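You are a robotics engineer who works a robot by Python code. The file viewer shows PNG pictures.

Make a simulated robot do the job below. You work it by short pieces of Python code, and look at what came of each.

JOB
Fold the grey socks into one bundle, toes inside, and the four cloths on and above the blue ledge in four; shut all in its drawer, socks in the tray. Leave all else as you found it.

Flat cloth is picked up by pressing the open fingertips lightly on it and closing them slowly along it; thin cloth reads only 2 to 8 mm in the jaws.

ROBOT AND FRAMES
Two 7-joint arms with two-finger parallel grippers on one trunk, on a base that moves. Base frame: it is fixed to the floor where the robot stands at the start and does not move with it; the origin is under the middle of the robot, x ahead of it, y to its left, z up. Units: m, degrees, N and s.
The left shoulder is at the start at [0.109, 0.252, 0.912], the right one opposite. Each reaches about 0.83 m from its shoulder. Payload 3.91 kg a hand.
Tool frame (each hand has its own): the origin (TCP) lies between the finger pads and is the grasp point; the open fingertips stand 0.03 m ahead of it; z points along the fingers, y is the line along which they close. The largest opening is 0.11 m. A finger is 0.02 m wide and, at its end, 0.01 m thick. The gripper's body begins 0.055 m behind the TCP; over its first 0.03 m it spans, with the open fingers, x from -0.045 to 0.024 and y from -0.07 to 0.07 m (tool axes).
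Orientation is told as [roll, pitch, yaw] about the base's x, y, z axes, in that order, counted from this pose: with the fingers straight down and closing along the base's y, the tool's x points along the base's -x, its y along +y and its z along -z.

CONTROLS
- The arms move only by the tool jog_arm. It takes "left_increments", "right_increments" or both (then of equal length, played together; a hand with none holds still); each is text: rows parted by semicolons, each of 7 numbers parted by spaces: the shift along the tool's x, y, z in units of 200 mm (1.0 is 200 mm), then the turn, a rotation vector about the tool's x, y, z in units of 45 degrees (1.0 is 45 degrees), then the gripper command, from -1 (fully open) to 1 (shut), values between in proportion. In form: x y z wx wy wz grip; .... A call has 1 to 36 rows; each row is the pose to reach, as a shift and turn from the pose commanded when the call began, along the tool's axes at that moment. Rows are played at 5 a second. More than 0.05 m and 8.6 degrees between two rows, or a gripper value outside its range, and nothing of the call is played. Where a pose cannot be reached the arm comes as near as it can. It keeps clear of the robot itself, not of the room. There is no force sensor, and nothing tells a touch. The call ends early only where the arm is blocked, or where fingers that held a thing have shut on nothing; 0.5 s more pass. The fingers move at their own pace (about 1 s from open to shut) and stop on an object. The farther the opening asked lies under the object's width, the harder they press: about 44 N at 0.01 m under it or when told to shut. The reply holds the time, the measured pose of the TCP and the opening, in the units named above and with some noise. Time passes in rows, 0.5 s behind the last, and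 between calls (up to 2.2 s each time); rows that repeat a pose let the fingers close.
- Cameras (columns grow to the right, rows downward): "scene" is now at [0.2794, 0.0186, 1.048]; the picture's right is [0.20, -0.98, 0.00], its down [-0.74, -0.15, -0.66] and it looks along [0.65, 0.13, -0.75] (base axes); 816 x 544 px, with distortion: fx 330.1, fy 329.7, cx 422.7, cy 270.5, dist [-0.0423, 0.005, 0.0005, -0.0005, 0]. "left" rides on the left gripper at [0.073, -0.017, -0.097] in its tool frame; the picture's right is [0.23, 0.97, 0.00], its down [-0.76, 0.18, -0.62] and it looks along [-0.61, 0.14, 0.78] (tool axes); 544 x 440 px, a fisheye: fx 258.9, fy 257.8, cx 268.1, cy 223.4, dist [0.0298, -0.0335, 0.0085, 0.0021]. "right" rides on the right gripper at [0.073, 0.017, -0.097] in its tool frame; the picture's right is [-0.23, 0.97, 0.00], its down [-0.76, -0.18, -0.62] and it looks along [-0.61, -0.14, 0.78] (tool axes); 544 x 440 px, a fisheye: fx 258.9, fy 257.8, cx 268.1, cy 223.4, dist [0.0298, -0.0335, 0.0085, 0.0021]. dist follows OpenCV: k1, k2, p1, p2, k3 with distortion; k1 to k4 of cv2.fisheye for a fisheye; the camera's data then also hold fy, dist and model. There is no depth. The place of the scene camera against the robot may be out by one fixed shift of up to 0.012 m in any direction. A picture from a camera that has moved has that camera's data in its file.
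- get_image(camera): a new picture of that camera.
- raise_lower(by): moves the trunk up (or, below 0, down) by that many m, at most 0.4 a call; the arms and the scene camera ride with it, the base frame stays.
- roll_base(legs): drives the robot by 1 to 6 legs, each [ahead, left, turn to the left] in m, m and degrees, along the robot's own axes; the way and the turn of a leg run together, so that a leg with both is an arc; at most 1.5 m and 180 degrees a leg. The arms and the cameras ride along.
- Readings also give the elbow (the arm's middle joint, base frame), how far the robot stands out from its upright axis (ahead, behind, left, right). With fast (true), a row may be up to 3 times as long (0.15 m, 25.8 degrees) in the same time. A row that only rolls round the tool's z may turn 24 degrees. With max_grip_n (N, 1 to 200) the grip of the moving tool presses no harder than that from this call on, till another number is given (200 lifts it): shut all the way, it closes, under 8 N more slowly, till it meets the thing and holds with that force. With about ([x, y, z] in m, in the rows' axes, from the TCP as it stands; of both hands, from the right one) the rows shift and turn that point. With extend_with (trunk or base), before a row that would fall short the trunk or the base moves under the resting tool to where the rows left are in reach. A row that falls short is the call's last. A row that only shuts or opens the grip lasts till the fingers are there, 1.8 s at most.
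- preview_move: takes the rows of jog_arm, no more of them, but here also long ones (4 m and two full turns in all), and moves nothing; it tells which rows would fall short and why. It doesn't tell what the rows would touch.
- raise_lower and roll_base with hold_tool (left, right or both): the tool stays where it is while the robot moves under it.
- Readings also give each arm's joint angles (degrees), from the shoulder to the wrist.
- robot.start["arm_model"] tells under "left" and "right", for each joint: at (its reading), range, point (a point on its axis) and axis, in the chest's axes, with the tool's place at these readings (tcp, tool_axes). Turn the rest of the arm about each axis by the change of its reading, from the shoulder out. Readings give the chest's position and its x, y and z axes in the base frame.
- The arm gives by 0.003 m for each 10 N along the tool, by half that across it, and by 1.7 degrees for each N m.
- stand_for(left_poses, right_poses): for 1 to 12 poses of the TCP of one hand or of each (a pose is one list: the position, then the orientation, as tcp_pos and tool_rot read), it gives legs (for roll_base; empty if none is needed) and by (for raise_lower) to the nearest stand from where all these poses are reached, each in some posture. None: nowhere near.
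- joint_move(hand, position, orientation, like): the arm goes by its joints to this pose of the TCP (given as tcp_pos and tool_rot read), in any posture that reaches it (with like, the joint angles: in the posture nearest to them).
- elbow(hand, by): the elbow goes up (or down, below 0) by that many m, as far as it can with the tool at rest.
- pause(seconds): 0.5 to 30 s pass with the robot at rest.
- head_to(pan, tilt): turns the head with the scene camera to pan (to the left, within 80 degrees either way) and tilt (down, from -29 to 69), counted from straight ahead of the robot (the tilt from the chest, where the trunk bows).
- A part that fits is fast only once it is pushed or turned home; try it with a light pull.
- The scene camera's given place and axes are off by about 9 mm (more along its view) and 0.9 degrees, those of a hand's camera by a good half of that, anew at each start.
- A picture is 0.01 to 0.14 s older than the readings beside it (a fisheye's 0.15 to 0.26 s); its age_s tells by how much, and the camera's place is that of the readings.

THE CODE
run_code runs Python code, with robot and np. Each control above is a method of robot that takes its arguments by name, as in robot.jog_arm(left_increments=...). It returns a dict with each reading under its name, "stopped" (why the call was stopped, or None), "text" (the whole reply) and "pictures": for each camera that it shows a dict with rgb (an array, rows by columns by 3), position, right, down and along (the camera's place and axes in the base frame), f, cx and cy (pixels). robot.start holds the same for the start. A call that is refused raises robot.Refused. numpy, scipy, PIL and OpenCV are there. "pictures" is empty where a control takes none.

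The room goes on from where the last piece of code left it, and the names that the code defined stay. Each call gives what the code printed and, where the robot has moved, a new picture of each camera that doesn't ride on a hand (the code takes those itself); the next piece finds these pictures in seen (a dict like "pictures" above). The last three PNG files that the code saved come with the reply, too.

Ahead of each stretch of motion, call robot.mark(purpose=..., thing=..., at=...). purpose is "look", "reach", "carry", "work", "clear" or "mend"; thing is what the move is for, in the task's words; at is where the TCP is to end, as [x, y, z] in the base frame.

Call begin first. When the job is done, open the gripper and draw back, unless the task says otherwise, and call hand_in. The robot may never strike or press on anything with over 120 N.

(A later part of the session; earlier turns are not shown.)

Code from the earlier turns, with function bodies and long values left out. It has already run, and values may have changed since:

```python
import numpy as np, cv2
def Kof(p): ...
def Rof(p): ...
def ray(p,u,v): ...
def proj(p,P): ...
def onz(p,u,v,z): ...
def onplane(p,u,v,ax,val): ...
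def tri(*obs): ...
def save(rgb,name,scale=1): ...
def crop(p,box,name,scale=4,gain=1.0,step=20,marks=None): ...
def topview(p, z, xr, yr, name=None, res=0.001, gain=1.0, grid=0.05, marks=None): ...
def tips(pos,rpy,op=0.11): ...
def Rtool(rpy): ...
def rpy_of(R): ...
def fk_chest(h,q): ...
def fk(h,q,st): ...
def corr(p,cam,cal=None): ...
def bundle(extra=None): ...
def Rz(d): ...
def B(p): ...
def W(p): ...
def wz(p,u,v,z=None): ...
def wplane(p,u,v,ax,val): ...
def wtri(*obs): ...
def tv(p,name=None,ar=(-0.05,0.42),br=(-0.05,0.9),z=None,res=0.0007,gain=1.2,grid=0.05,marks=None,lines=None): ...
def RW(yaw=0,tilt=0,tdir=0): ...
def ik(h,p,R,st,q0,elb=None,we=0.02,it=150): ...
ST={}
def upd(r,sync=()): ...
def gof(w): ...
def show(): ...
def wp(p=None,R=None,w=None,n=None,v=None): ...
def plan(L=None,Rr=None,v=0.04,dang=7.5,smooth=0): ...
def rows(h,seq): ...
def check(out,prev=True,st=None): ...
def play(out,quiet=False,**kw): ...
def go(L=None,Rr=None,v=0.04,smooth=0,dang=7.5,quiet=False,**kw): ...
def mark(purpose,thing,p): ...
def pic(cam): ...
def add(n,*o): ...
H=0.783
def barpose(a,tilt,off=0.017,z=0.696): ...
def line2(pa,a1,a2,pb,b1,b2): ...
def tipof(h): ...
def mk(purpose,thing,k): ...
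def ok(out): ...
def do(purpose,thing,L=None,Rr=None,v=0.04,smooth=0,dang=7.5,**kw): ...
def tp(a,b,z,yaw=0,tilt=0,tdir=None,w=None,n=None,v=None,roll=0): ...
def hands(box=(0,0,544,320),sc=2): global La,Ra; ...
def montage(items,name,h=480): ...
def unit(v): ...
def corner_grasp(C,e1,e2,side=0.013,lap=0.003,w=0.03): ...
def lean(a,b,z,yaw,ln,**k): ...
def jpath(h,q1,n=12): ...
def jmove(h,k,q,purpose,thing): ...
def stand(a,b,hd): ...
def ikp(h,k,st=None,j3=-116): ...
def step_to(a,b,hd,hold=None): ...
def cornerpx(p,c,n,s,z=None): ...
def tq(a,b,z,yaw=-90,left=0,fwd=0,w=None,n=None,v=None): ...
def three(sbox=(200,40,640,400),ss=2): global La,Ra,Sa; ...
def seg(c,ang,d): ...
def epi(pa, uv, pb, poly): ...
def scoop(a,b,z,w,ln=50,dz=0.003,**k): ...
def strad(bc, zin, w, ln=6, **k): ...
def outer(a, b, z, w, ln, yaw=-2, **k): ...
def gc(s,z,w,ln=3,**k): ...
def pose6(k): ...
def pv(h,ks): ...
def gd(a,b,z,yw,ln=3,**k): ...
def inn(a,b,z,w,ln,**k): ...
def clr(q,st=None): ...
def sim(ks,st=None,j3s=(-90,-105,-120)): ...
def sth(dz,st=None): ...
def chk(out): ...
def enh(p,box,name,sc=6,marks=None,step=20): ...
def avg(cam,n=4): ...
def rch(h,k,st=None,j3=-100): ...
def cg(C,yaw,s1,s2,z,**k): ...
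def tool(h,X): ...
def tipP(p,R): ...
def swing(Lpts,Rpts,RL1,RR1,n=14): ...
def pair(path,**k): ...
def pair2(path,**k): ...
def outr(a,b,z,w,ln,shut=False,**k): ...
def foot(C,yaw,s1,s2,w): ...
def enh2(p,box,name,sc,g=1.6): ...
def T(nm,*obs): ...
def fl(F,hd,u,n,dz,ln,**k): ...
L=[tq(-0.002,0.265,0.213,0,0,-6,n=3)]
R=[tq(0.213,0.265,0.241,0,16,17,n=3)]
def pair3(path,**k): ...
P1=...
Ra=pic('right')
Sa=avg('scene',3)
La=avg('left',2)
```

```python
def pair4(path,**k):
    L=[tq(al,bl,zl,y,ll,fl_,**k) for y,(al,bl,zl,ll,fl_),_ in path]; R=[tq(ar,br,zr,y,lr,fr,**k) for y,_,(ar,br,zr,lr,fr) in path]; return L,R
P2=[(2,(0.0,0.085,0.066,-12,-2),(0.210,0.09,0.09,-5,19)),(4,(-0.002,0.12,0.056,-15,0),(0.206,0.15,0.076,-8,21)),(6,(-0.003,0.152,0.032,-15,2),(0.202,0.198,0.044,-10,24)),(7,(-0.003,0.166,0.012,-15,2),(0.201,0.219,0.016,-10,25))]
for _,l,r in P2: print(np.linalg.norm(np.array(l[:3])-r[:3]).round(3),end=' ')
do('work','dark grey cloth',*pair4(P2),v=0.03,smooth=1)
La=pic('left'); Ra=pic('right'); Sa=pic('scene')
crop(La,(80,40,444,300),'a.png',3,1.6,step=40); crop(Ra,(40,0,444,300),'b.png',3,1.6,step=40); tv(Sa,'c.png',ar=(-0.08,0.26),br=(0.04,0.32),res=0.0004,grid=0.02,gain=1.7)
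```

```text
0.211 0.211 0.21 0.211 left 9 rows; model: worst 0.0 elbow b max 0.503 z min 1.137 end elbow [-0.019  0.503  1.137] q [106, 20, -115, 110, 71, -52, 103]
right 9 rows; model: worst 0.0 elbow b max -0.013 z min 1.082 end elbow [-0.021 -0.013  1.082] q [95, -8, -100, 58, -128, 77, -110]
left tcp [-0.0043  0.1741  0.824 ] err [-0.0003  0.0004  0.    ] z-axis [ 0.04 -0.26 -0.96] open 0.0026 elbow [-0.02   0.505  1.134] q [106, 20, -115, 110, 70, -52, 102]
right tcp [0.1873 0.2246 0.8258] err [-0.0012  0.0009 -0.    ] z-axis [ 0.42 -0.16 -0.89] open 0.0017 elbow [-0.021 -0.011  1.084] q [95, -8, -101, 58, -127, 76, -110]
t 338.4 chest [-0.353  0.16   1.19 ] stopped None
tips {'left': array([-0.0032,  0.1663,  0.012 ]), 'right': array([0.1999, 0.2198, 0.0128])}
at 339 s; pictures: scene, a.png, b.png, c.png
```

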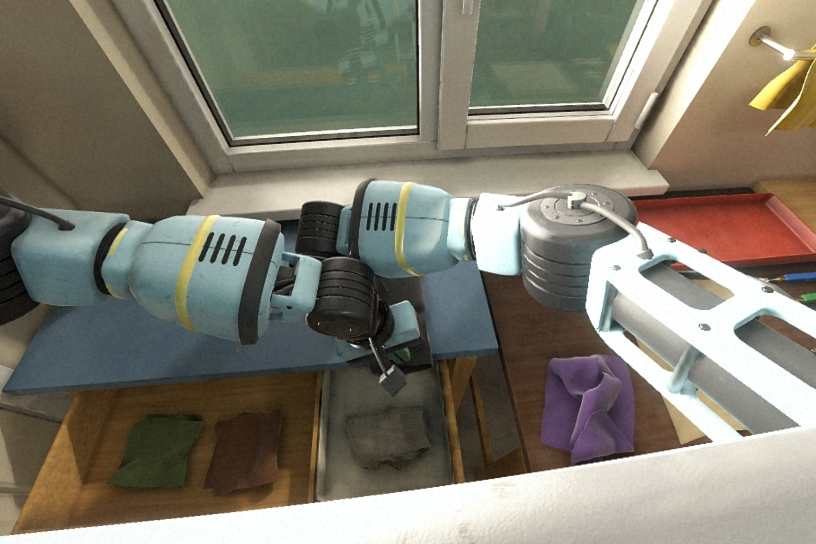

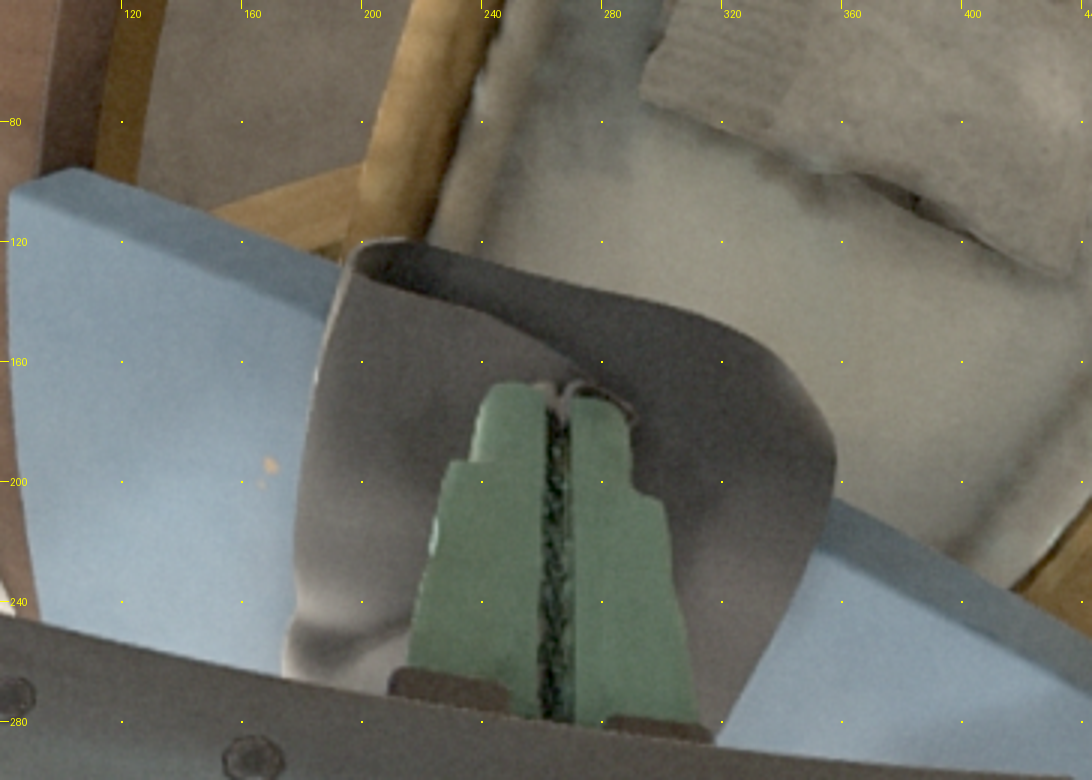

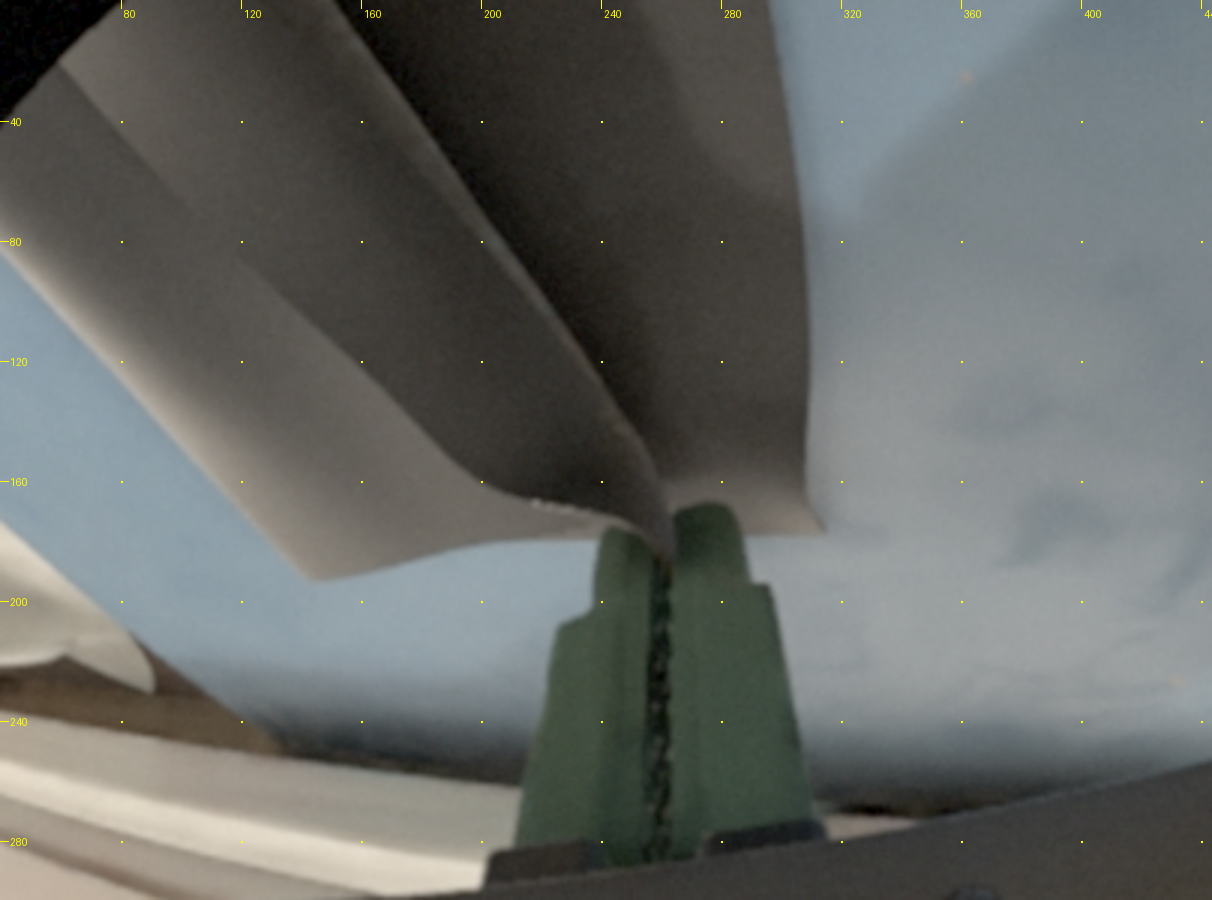

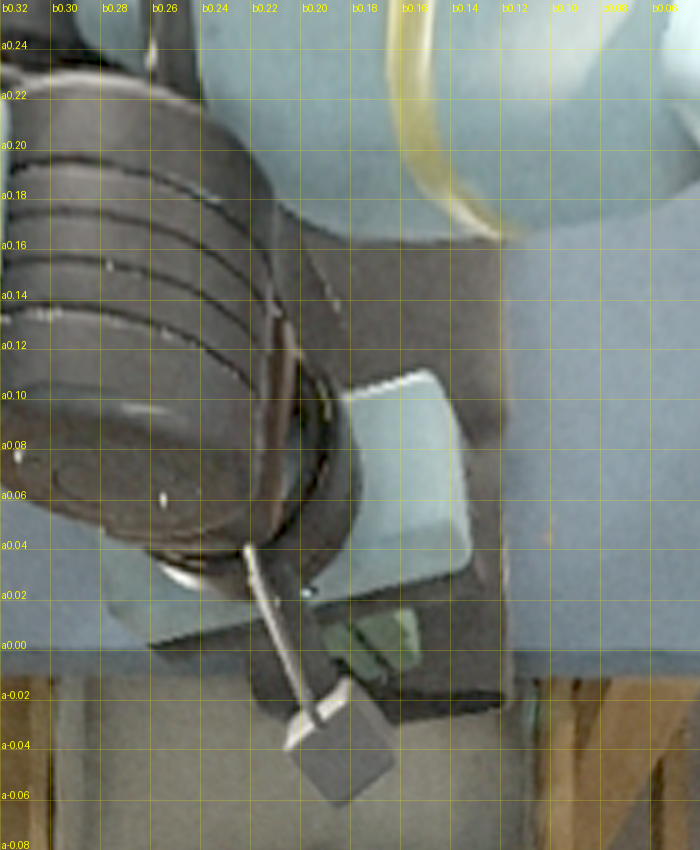

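```python
show()
s=avg('scene',3); l=avg('left',3); r_=avg('right',3)
from PIL import Image
Image.fromarray(s['rgb']).resize((1224,816)).save('s.png')
Image.fromarray(np.hstack([l['rgb'],r_['rgb']])).resize((1632,660)).save('h.png')
tv(s,'tv.png',ar=(-0.1,0.32),br=(0.0,0.42),z=H+0.004,res=0.0005,gain=2.0)
print(H)
```

```text
left tcp [-0.0043  0.1741  0.824 ] err [-0.0003  0.0004  0.    ] z-axis [ 0.04 -0.26 -0.96] open 0.0026 elbow [-0.02   0.505  1.134] q [106, 20, -115, 110, 70, -52, 102]
right tcp [0.1873 0.2246 0.8258] err [-0.0012  0.0009 -0.    ] z-axis [ 0.42 -0.16 -0.89] open 0.0017 elbow [-0.021 -0.011  1.084] q [95, -8, -101, 58, -127, 76, -110]
t 338.4 chest [-0.353  0.16   1.19 ] stopped None
0.783
at 339 s; pictures: s.png, h.png, tv.png
```

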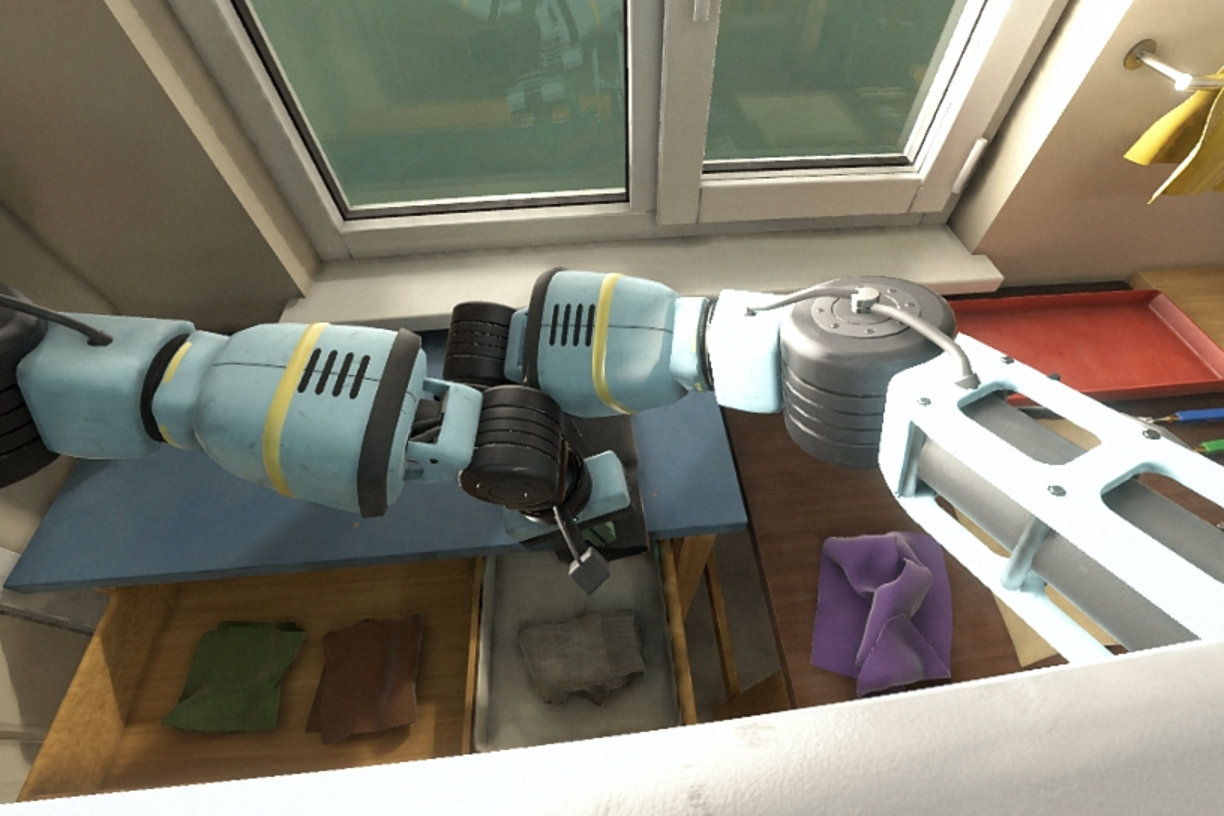

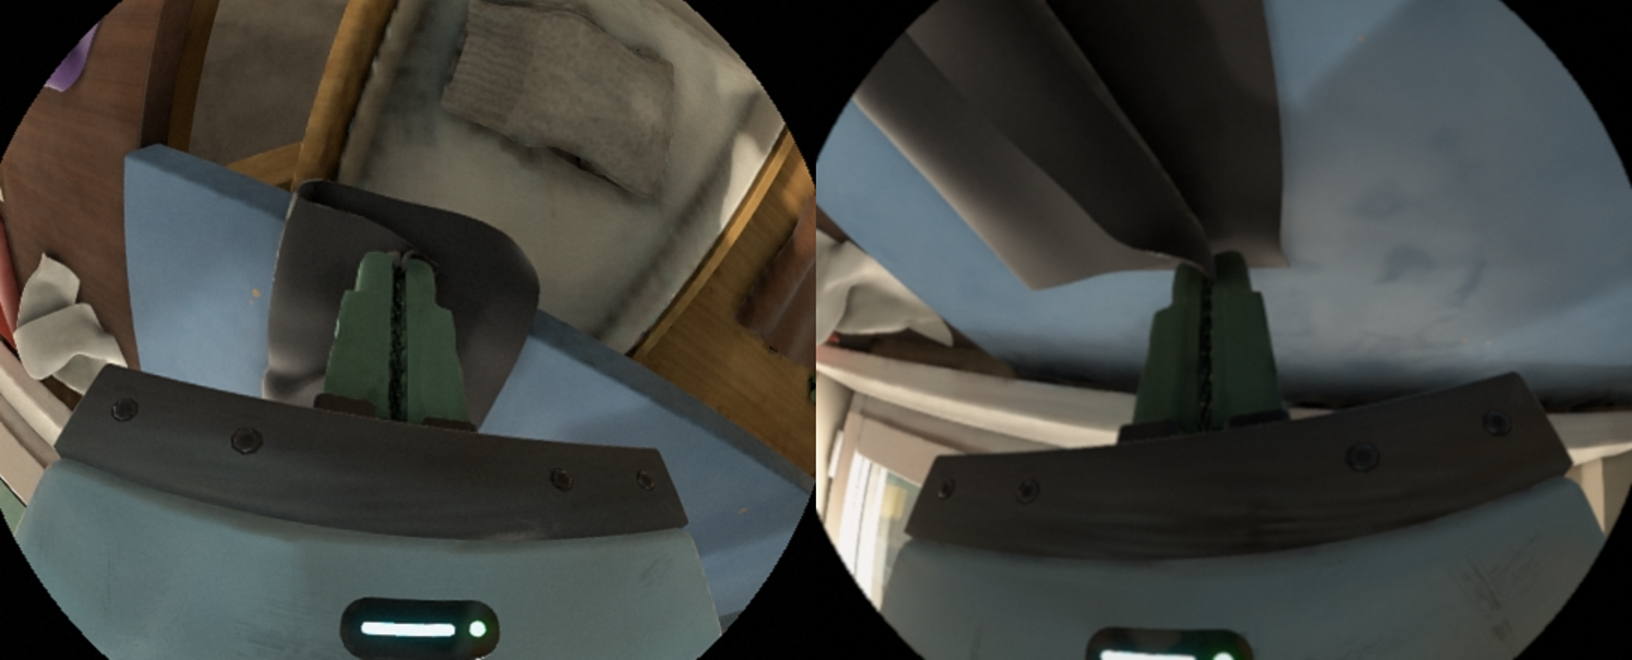

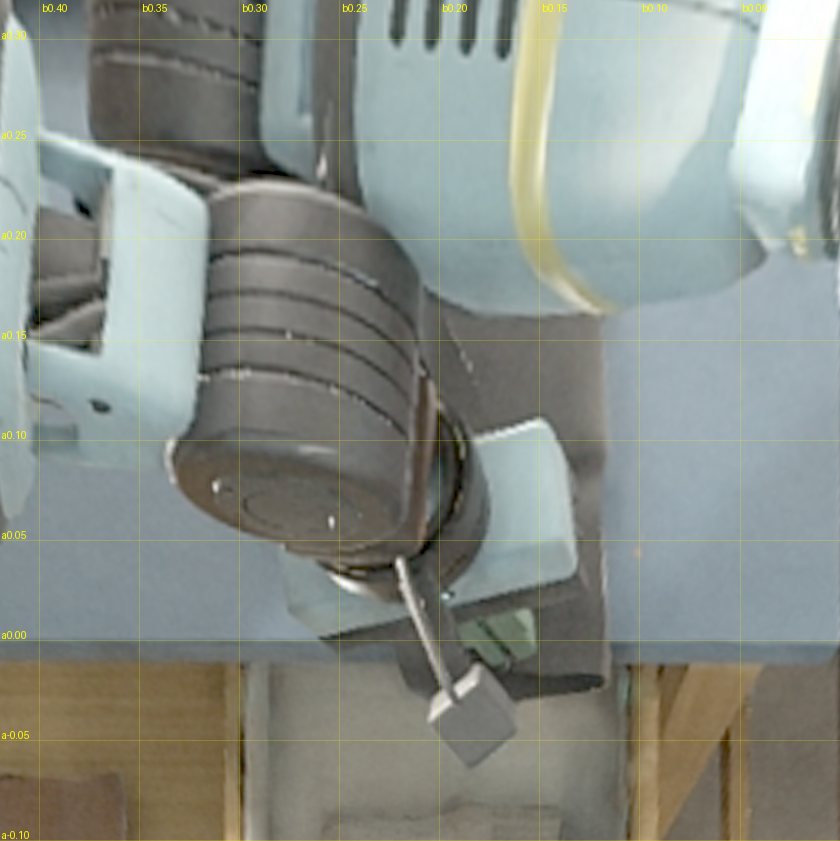

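```python
L=[tq(-0.002,0.170,0.012,7,-14,2,w=0.016,n=3),tq(0.002,0.195,0.011,7,-8,2,w=0.024,n=3),tq(0.005,0.226,0.011,7,-2,2,w=0.028,n=3),tq(0.005,0.240,0.022,5,0,3,w=0.032,n=2),tq(0.0,0.24,0.07,-15,0,8,w=0.036,n=3)]
R=[tq(0.200,0.223,0.016,7,-10,25,w=0.016,n=3),tq(0.199,0.238,0.015,7,-8,25,w=0.024,n=3),tq(0.198,0.258,0.015,7,-6,25,w=0.028,n=3),tq(0.196,0.266,0.028,7,-5,25,w=0.032,n=2),tq(0.19,0.25,0.08,0,3,24,w=0.034,n=3)]
out=plan(L,R); print(ok(out)); chk(out)
do('clear','dark grey cloth',L,R)
l=avg('left',2); r_=avg('right',2)
Image.fromarray(np.hstack([l['rgb'],r_['rgb']])).resize((1632,660)).save('h.png')
```

```text
left 14 rows; model: worst 0.0 elbow b max 0.516 z min 1.134 end elbow [-0.021  0.516  1.209] q [119, 22, -119, 121, 74, -65, 87]
right 14 rows; model: worst 0.0 elbow b max 0.015 z min 1.08 end elbow [-0.009 -0.046  1.105] q [99, -2, -93, 71, -125, 75, -101]
True
lever, wall clearance [0.244 0.269]
left 14 rows; model: worst 0.0 elbow b max 0.516 z min 1.134 end elbow [-0.021  0.516  1.209] q [119, 22, -119, 121, 74, -65, 87]
right 14 rows; model: worst 0.0 elbow b max 0.015 z min 1.08 end elbow [-0.009 -0.046  1.105] q [99, -2, -93, 71, -125, 75, -101]
STOPPED stopped in row 6 (left hand): the arm was blocked (arm near the other arm); the commanded pose is now the measured one
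left tcp [-0.001   0.1863  0.8239] err [0. 0. 0.] z-axis [ 0.04 -0.2  -0.98] open 0.0241 elbow [-0.019  0.503  1.142] q [107, 20, -116, 110, 72, -54, 103]
right tcp [0.1866 0.2335 0.8245] err [0. 0. 0.] z-axis [ 0.42 -0.15 -0.9 ] open 0.0238 elbow [-0.018  0.005  1.112] q [102, -11, -112, 57, -116, 70, -106]
t 340.8 chest [-0.352  0.16   1.189] stopped stopped in row 6 (left hand): the arm was blocked (arm near the other arm); the commanded pose is now the measured one
tips {'left': array([0.0001, 0.1803, 0.0114]), 'right': array([0.1992, 0.2291, 0.0114])}
Traceback (most recent call last):
  File "code170", line 4, in <module>
    do('clear','dark grey cloth',L,R)
    ~~^^^^^^^^^^^^^^^^^^^^^^^^^^^^^^^
RuntimeError: stopped
at 341 s; pictures: scene
```

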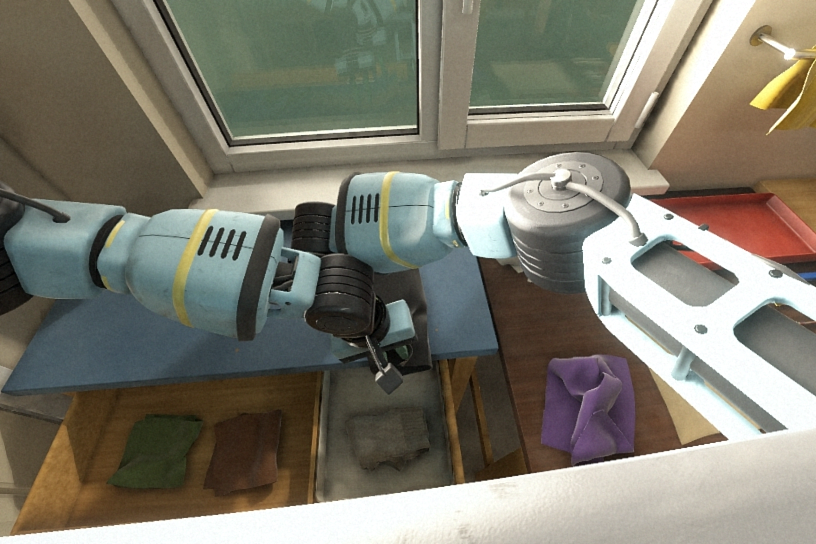

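```python
l=avg('left',3); r_=avg('right',3)
Image.fromarray(np.hstack([l['rgb'],r_['rgb']])).resize((1632,660)).save('h.png')
enh2(l,(140,90,400,330),'l.png',4,2.0); enh2(r_,(100,0,380,260),'r.png',4,2.0)
for h in ('left','right'):
    t,Rt,pts,_=fk(h,ST[h+'_joint angles'],ST); print(h); print(W(pts).round(3))
```

```text
left
[[-0.336  0.342  1.181]
 [-0.337  0.412  1.181]
 [-0.244  0.447  1.174]
 [-0.018  0.503  1.142]
 [ 0.005  0.414  1.095]
 [-0.008  0.224  1.01 ]
 [-0.006  0.213  0.956]]
right
[[-0.331 -0.022  1.181]
 [-0.33  -0.092  1.181]
 [-0.234 -0.071  1.164]
 [-0.017  0.004  1.112]
 [ 0.042  0.08   1.075]
 [ 0.107  0.262  0.995]
 [ 0.13   0.254  0.946]]
at 341 s; pictures: h.png, l.png, r.png
```

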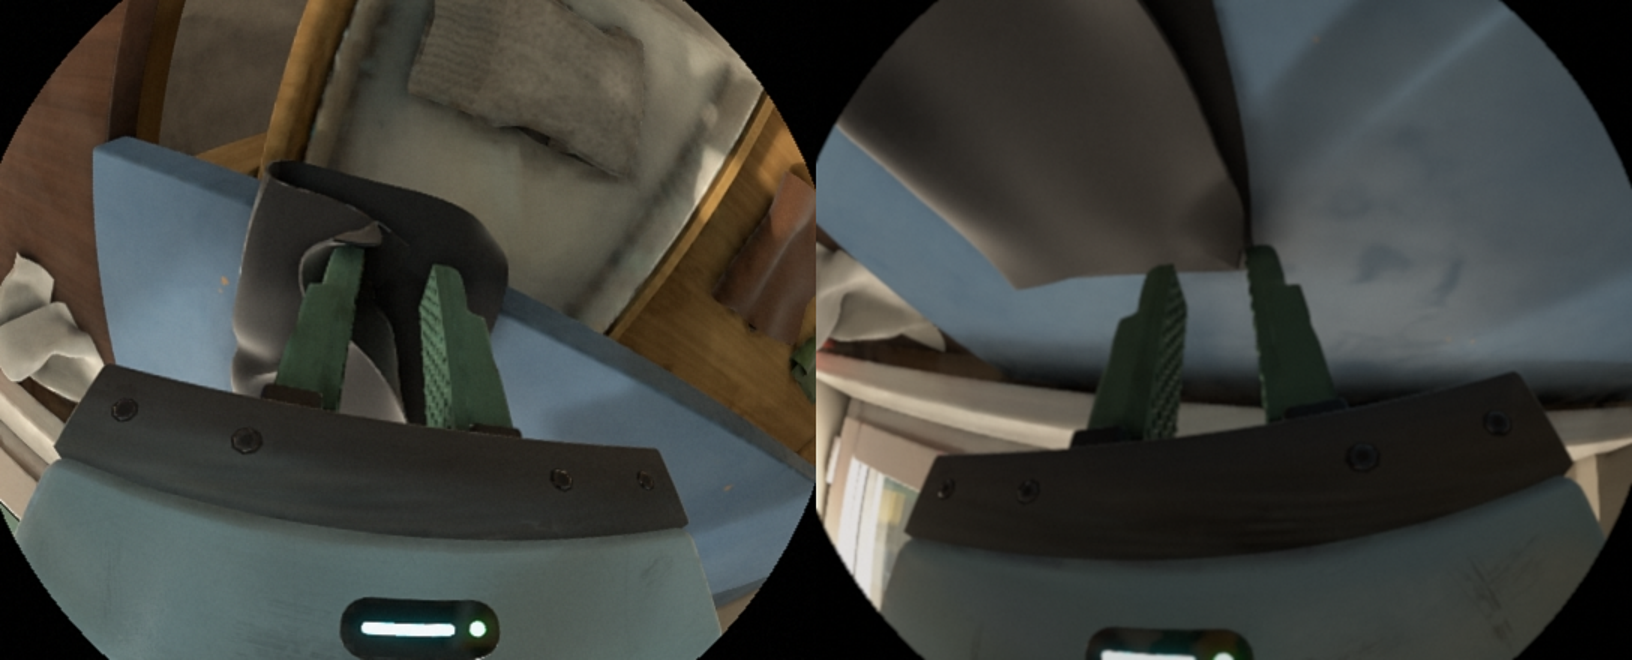

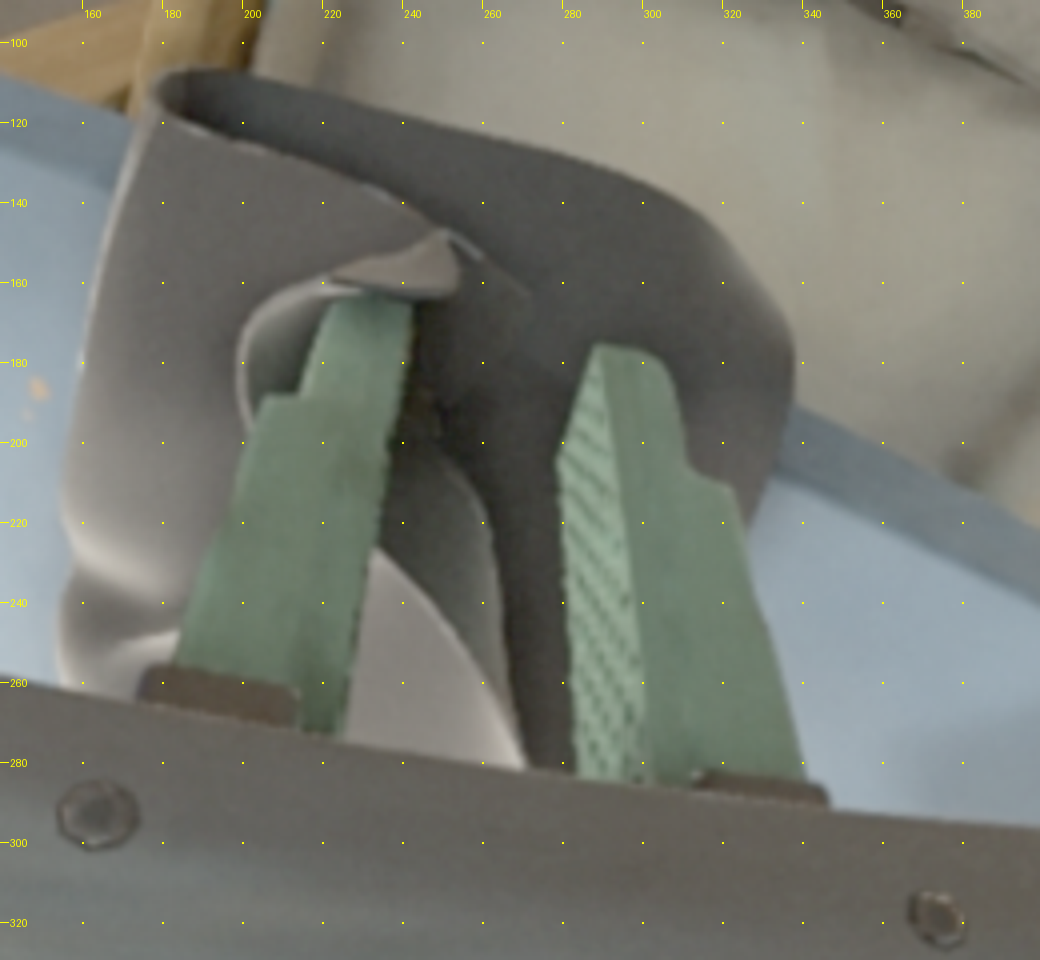

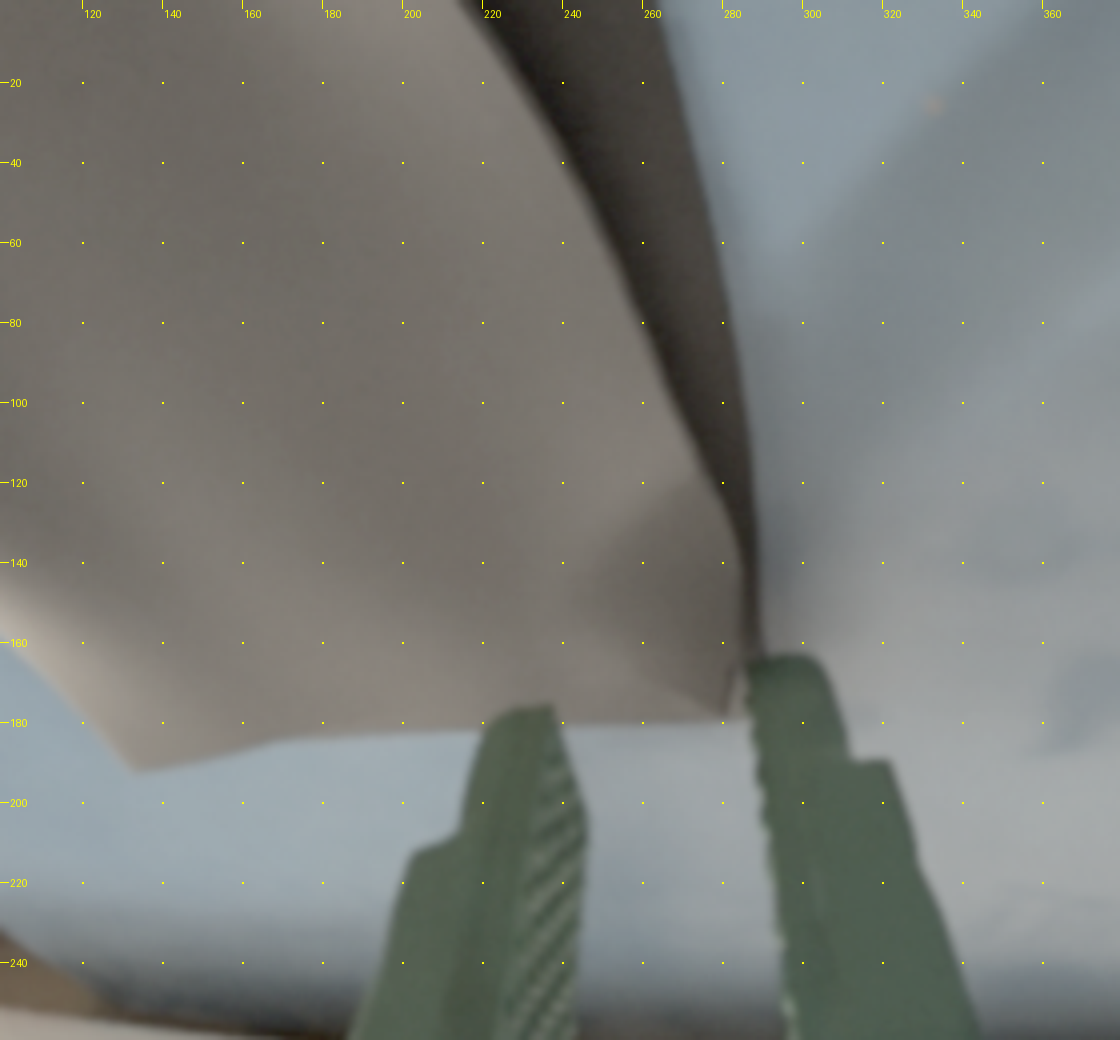

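```python
upd({},sync=('left','right'))
R=[tq(0.206,0.232,0.045,7,-6,21,w=0.028,n=2),tq(0.225,0.17,0.09,0,5,17,w=0.028,n=3),tq(0.215,0.07,0.13,-25,18,12,w=0.028,n=5),tq(0.14,-0.03,0.17,-70,35,5,w=0.028,n=8)]
L=[tq(0.0,0.1803,0.0114,7,-11.5,2,w=0.024,n=4),tq(0.003,0.181,0.005,7,-5,2,w=0.024,n=3),tq(0.005,0.205,0.004,7,0,2,w=0.024,n=3),tq(0.005,0.232,0.005,7,0,2,w=0.024,n=3),tq(0.005,0.242,0.02,5,0,3,w=0.024,n=2),tq(0.0,0.235,0.07,-10,0,8,w=0.024,n=3)]
out=plan(L,R); print(ok(out)); chk(out)
do('clear','dark grey cloth',L,R)
l=avg('left',2); r_=avg('right',2)
Image.fromarray(np.hstack([l['rgb'],r_['rgb']])).resize((1632,660)).save('h.png')
```

```text
left 25 rows; model: worst 0.0 elbow b max 0.513 z min 1.142 end elbow [-0.019  0.511  1.209] q [120, 21, -119, 120, 74, -65, 92]
right 25 rows; model: worst 0.0 elbow b max 0.001 z min 1.116 end elbow [-0.118 -0.347  1.146] q [102, 56, -84, 99, -72, 62, -73]
True
lever, wall clearance [0.249 0.272]
left 25 rows; model: worst 0.0 elbow b max 0.513 z min 1.142 end elbow [-0.019  0.511  1.209] q [120, 21, -119, 120, 74, -65, 92]
right 25 rows; model: worst 0.0 elbow b max 0.001 z min 1.116 end elbow [-0.118 -0.347  1.146] q [102, 56, -84, 99, -72, 62, -73]
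left tcp [-0.005   0.2356  0.8829] err [-0.0008  0.0006  0.0002] z-axis [ 0.14 -0.   -0.99] open 0.0238 elbow [-0.019  0.511  1.21 ] q [120, 21, -119, 121, 74, -65, 92]
right tcp [ 0.1374 -0.0466  0.9776] err [-0.0005  0.0006  0.0001] z-axis [ 0.07  0.57 -0.82] open 0.0297 elbow [-0.117 -0.347  1.148] q [102, 56, -85, 99, -71, 61, -73]
t 346.2 chest [-0.352  0.16   1.188] stopped None
tips {'left': array([-0.0007,  0.2355,  0.0691]), 'right': array([ 0.1394, -0.0295,  0.166 ])}
at 346 s; pictures: scene, h.png
```

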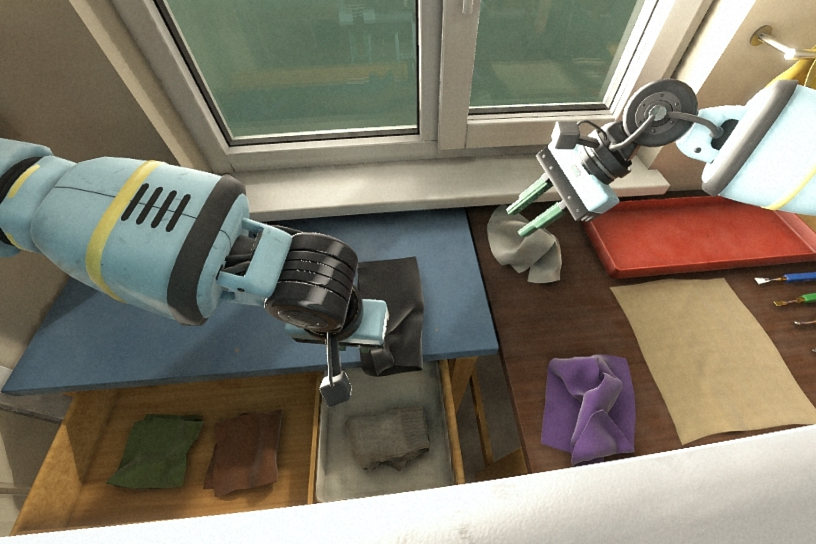

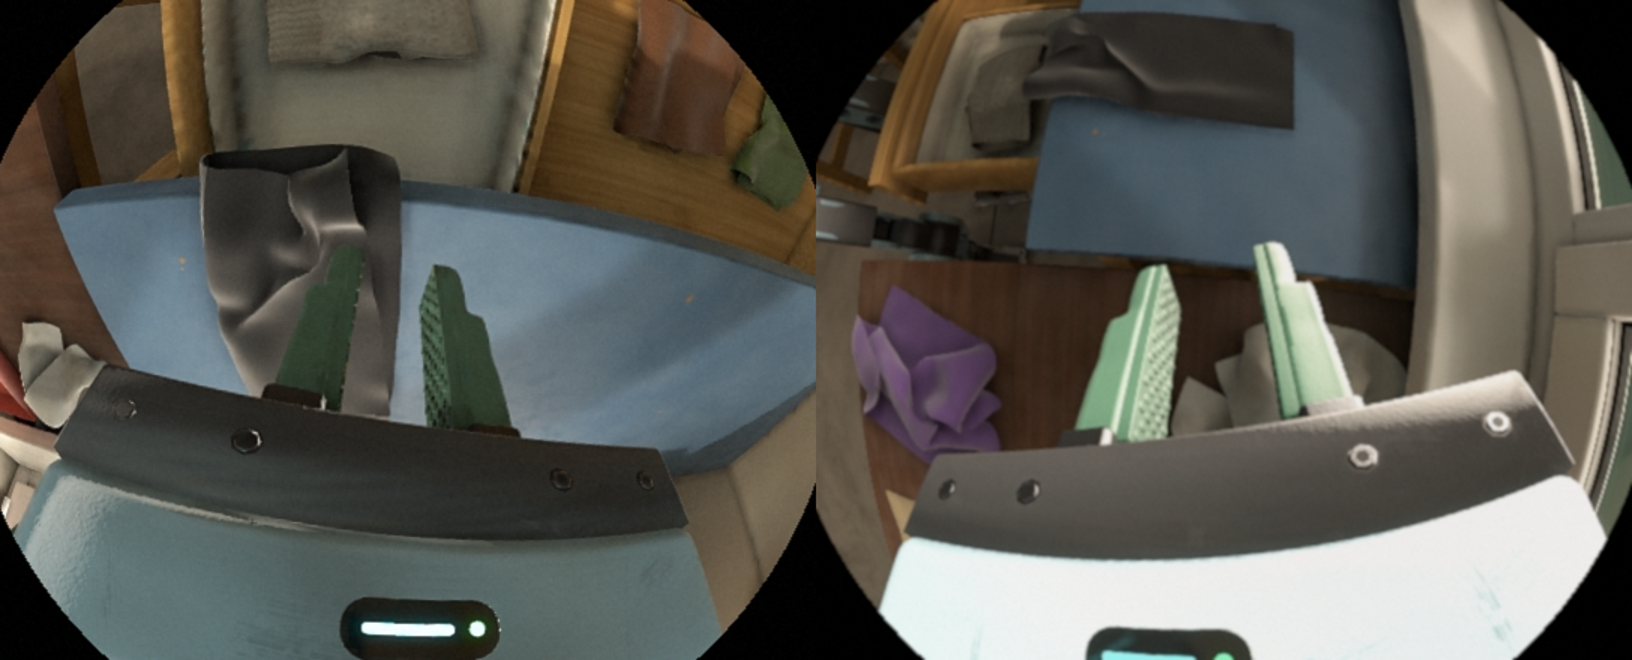

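```python
s=avg('scene',4); l=avg('left',4); r_=avg('right',4)
enh2(l,(110,80,300,290),'l.png',5,2.0); enh2(r_,(120,0,340,110),'r.png',5,2.2)
a1=tv(l,'t1.png',ar=(-0.06,0.26),br=(0.07,0.30),z=H+0.003,res=0.0004,gain=2.0,grid=0.02)
a2=tv(r_,'t2.png',ar=(-0.06,0.26),br=(0.07,0.30),z=H+0.003,res=0.0004,gain=2.2,grid=0.02)
a3=tv(s,'t3.png',ar=(-0.06,0.26),br=(0.07,0.30),z=H+0.003,res=0.0004,gain=2.0,grid=0.02)
im=np.hstack([np.array(Image.open(f).convert('RGB')) for f in ('t1.png','t2.png','t3.png')]); 
import os
for f in ('t1.png','t2.png','t3.png'): os.remove(f)
Image.fromarray(im).save('tv.png')
```

```text
at 346 s; pictures: l.png, r.png, tv.png
```

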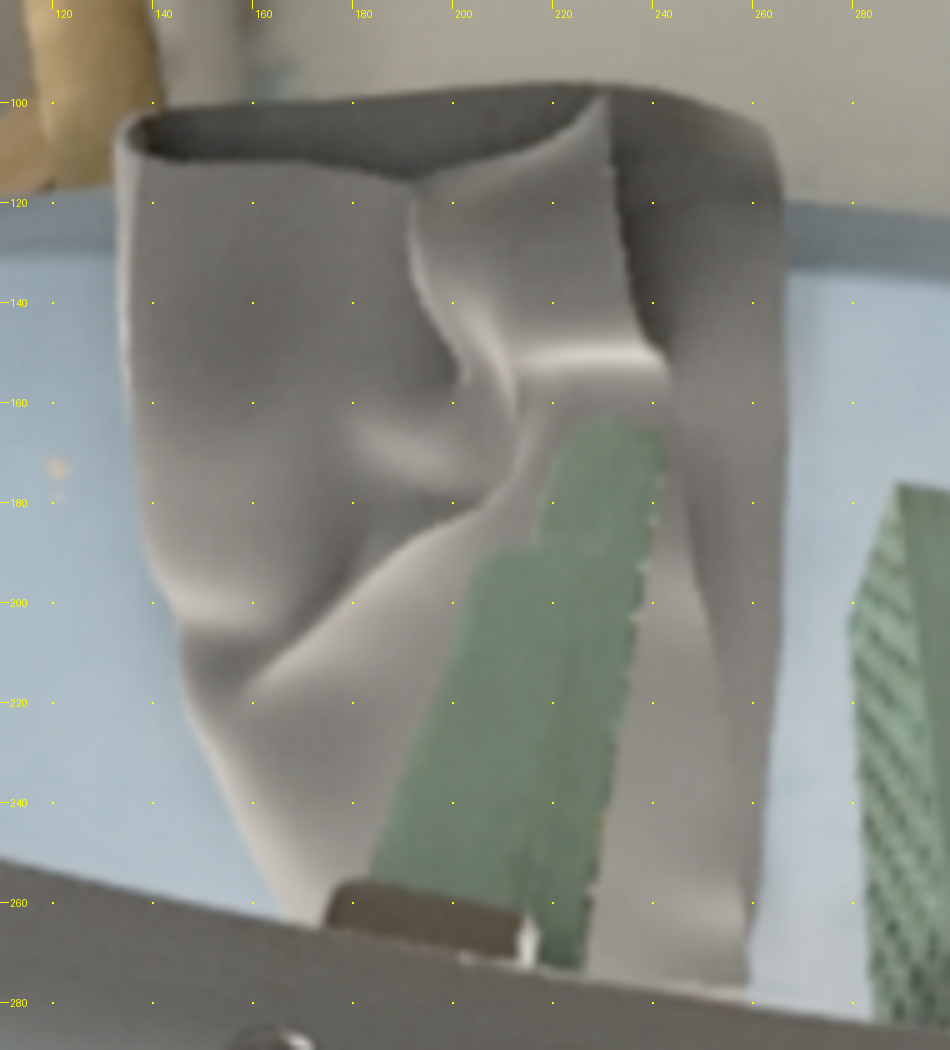

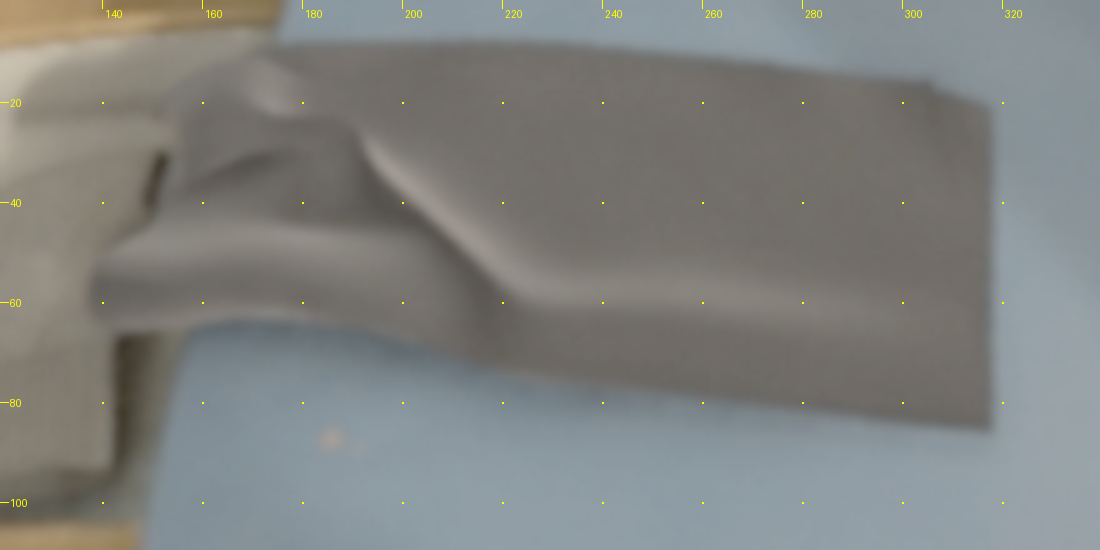

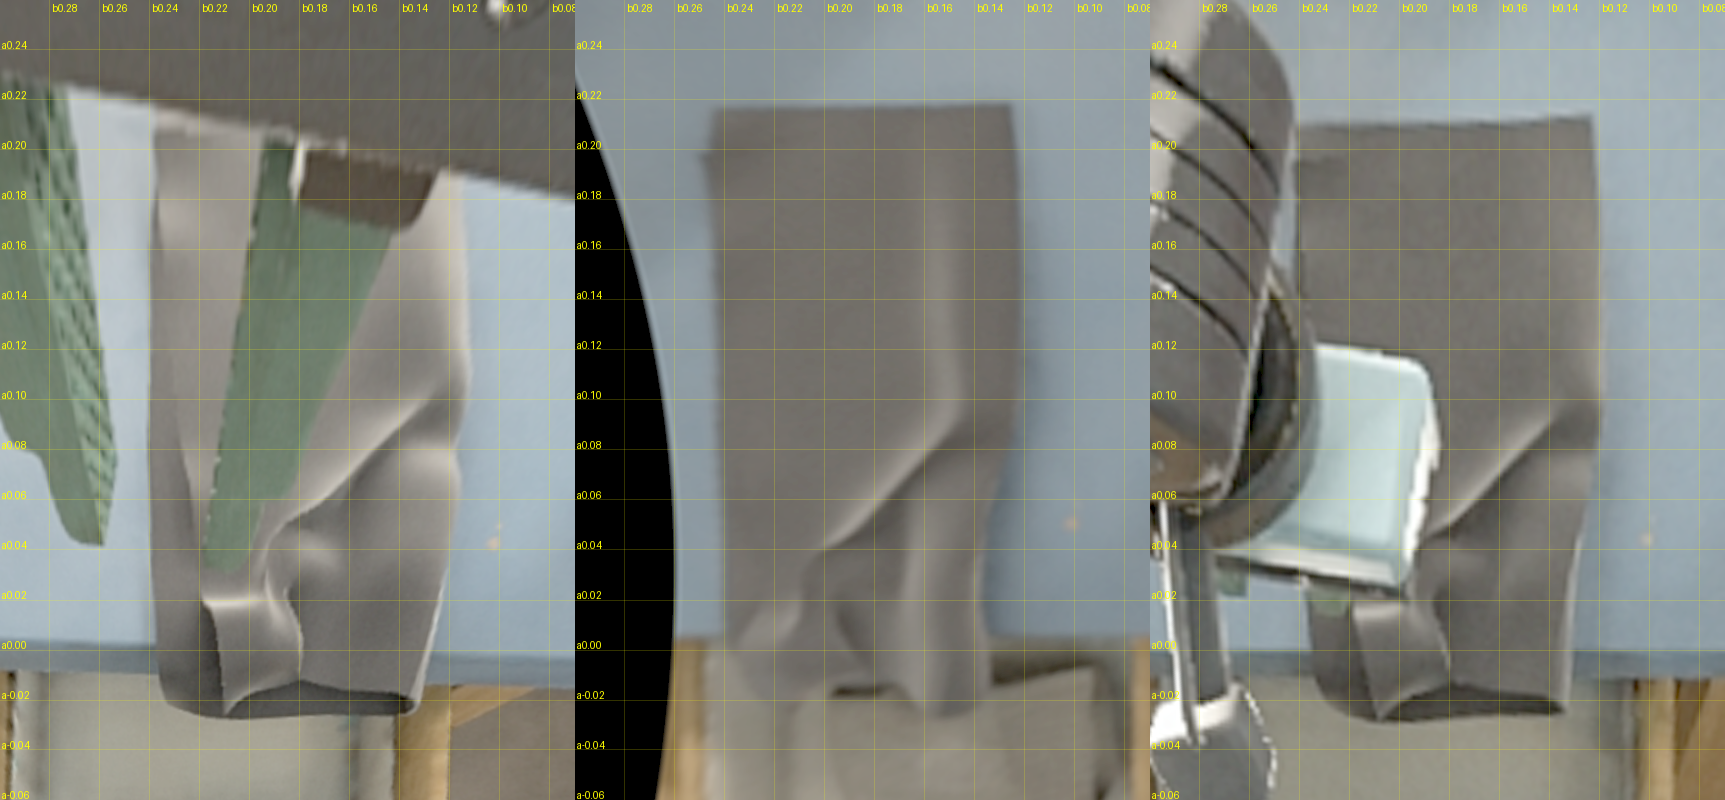

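```python
L=[tq(0.010,0.190,0.035,6,0,2,w=0.034,n=4),tq(0.010,0.187,0.012,8,0,0,w=0.034,n=2),tq(0.010,0.187,0.000,8,0,0,w=0.034,n=3),
   tq(0.010,0.187,-0.0005,8,0,0,w=0.058,n=3),tq(0.010,0.187,-0.0005,8,0,0,w=0.082,n=4),tq(0.010,0.187,0.012,8,0,0,w=0.082,n=2),tq(-0.002,0.19,0.06,-12,0,8,w=0.07,n=3)]
out=plan(L); print(ok(out))
do('work','dark grey cloth',L)
def views(ar=(-0.06,0.26),br=(0.07,0.30),z=0.003,g=2.0,res=0.0004,cams=('left','right','scene')):
    P={c:avg(c,3) for c in cams}; ims=[]
    for c in cams:
        tv(P[c],'t1.png',ar=ar,br=br,z=H+z,res=res,gain=g,grid=0.02); ims.append(np.array(Image.open('t1.png').convert('RGB'))); os.remove('t1.png')
    Image.fromarray(np.hstack(ims)).save('tv.png'); return P
P=views(); enh2(P['left'],(130,70,380,300),'l.png',4,2.0)
```

```text
left 21 rows; model: worst 0.0 elbow b max 0.499 z min 1.147 end elbow [-0.008  0.465  1.199] q [118, 13, -118, 115, 75, -66, 93]
True
left 21 rows; model: worst 0.0 elbow b max 0.499 z min 1.147 end elbow [-0.008  0.465  1.199] q [118, 13, -118, 115, 75, -66, 93]
left tcp [-0.0061  0.1907  0.8728] err [0.0001 0.0007 0.0001] z-axis [ 0.14 -0.   -0.99] open 0.07 elbow [-0.008  0.466  1.198] q [118, 13, -117, 115, 75, -66, 93]
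right tcp [ 0.1375 -0.0464  0.9779] err [-0.0003  0.0007  0.0004] z-axis [ 0.07  0.57 -0.82] open 0.0297 elbow [-0.117 -0.347  1.148] q [103, 56, -85, 99, -71, 62, -73]
t 350.9 chest [-0.352  0.16   1.188] stopped None
tips {'left': array([-0.0019,  0.1906,  0.059 ])}
at 351 s; pictures: scene, tv.png, l.png
```

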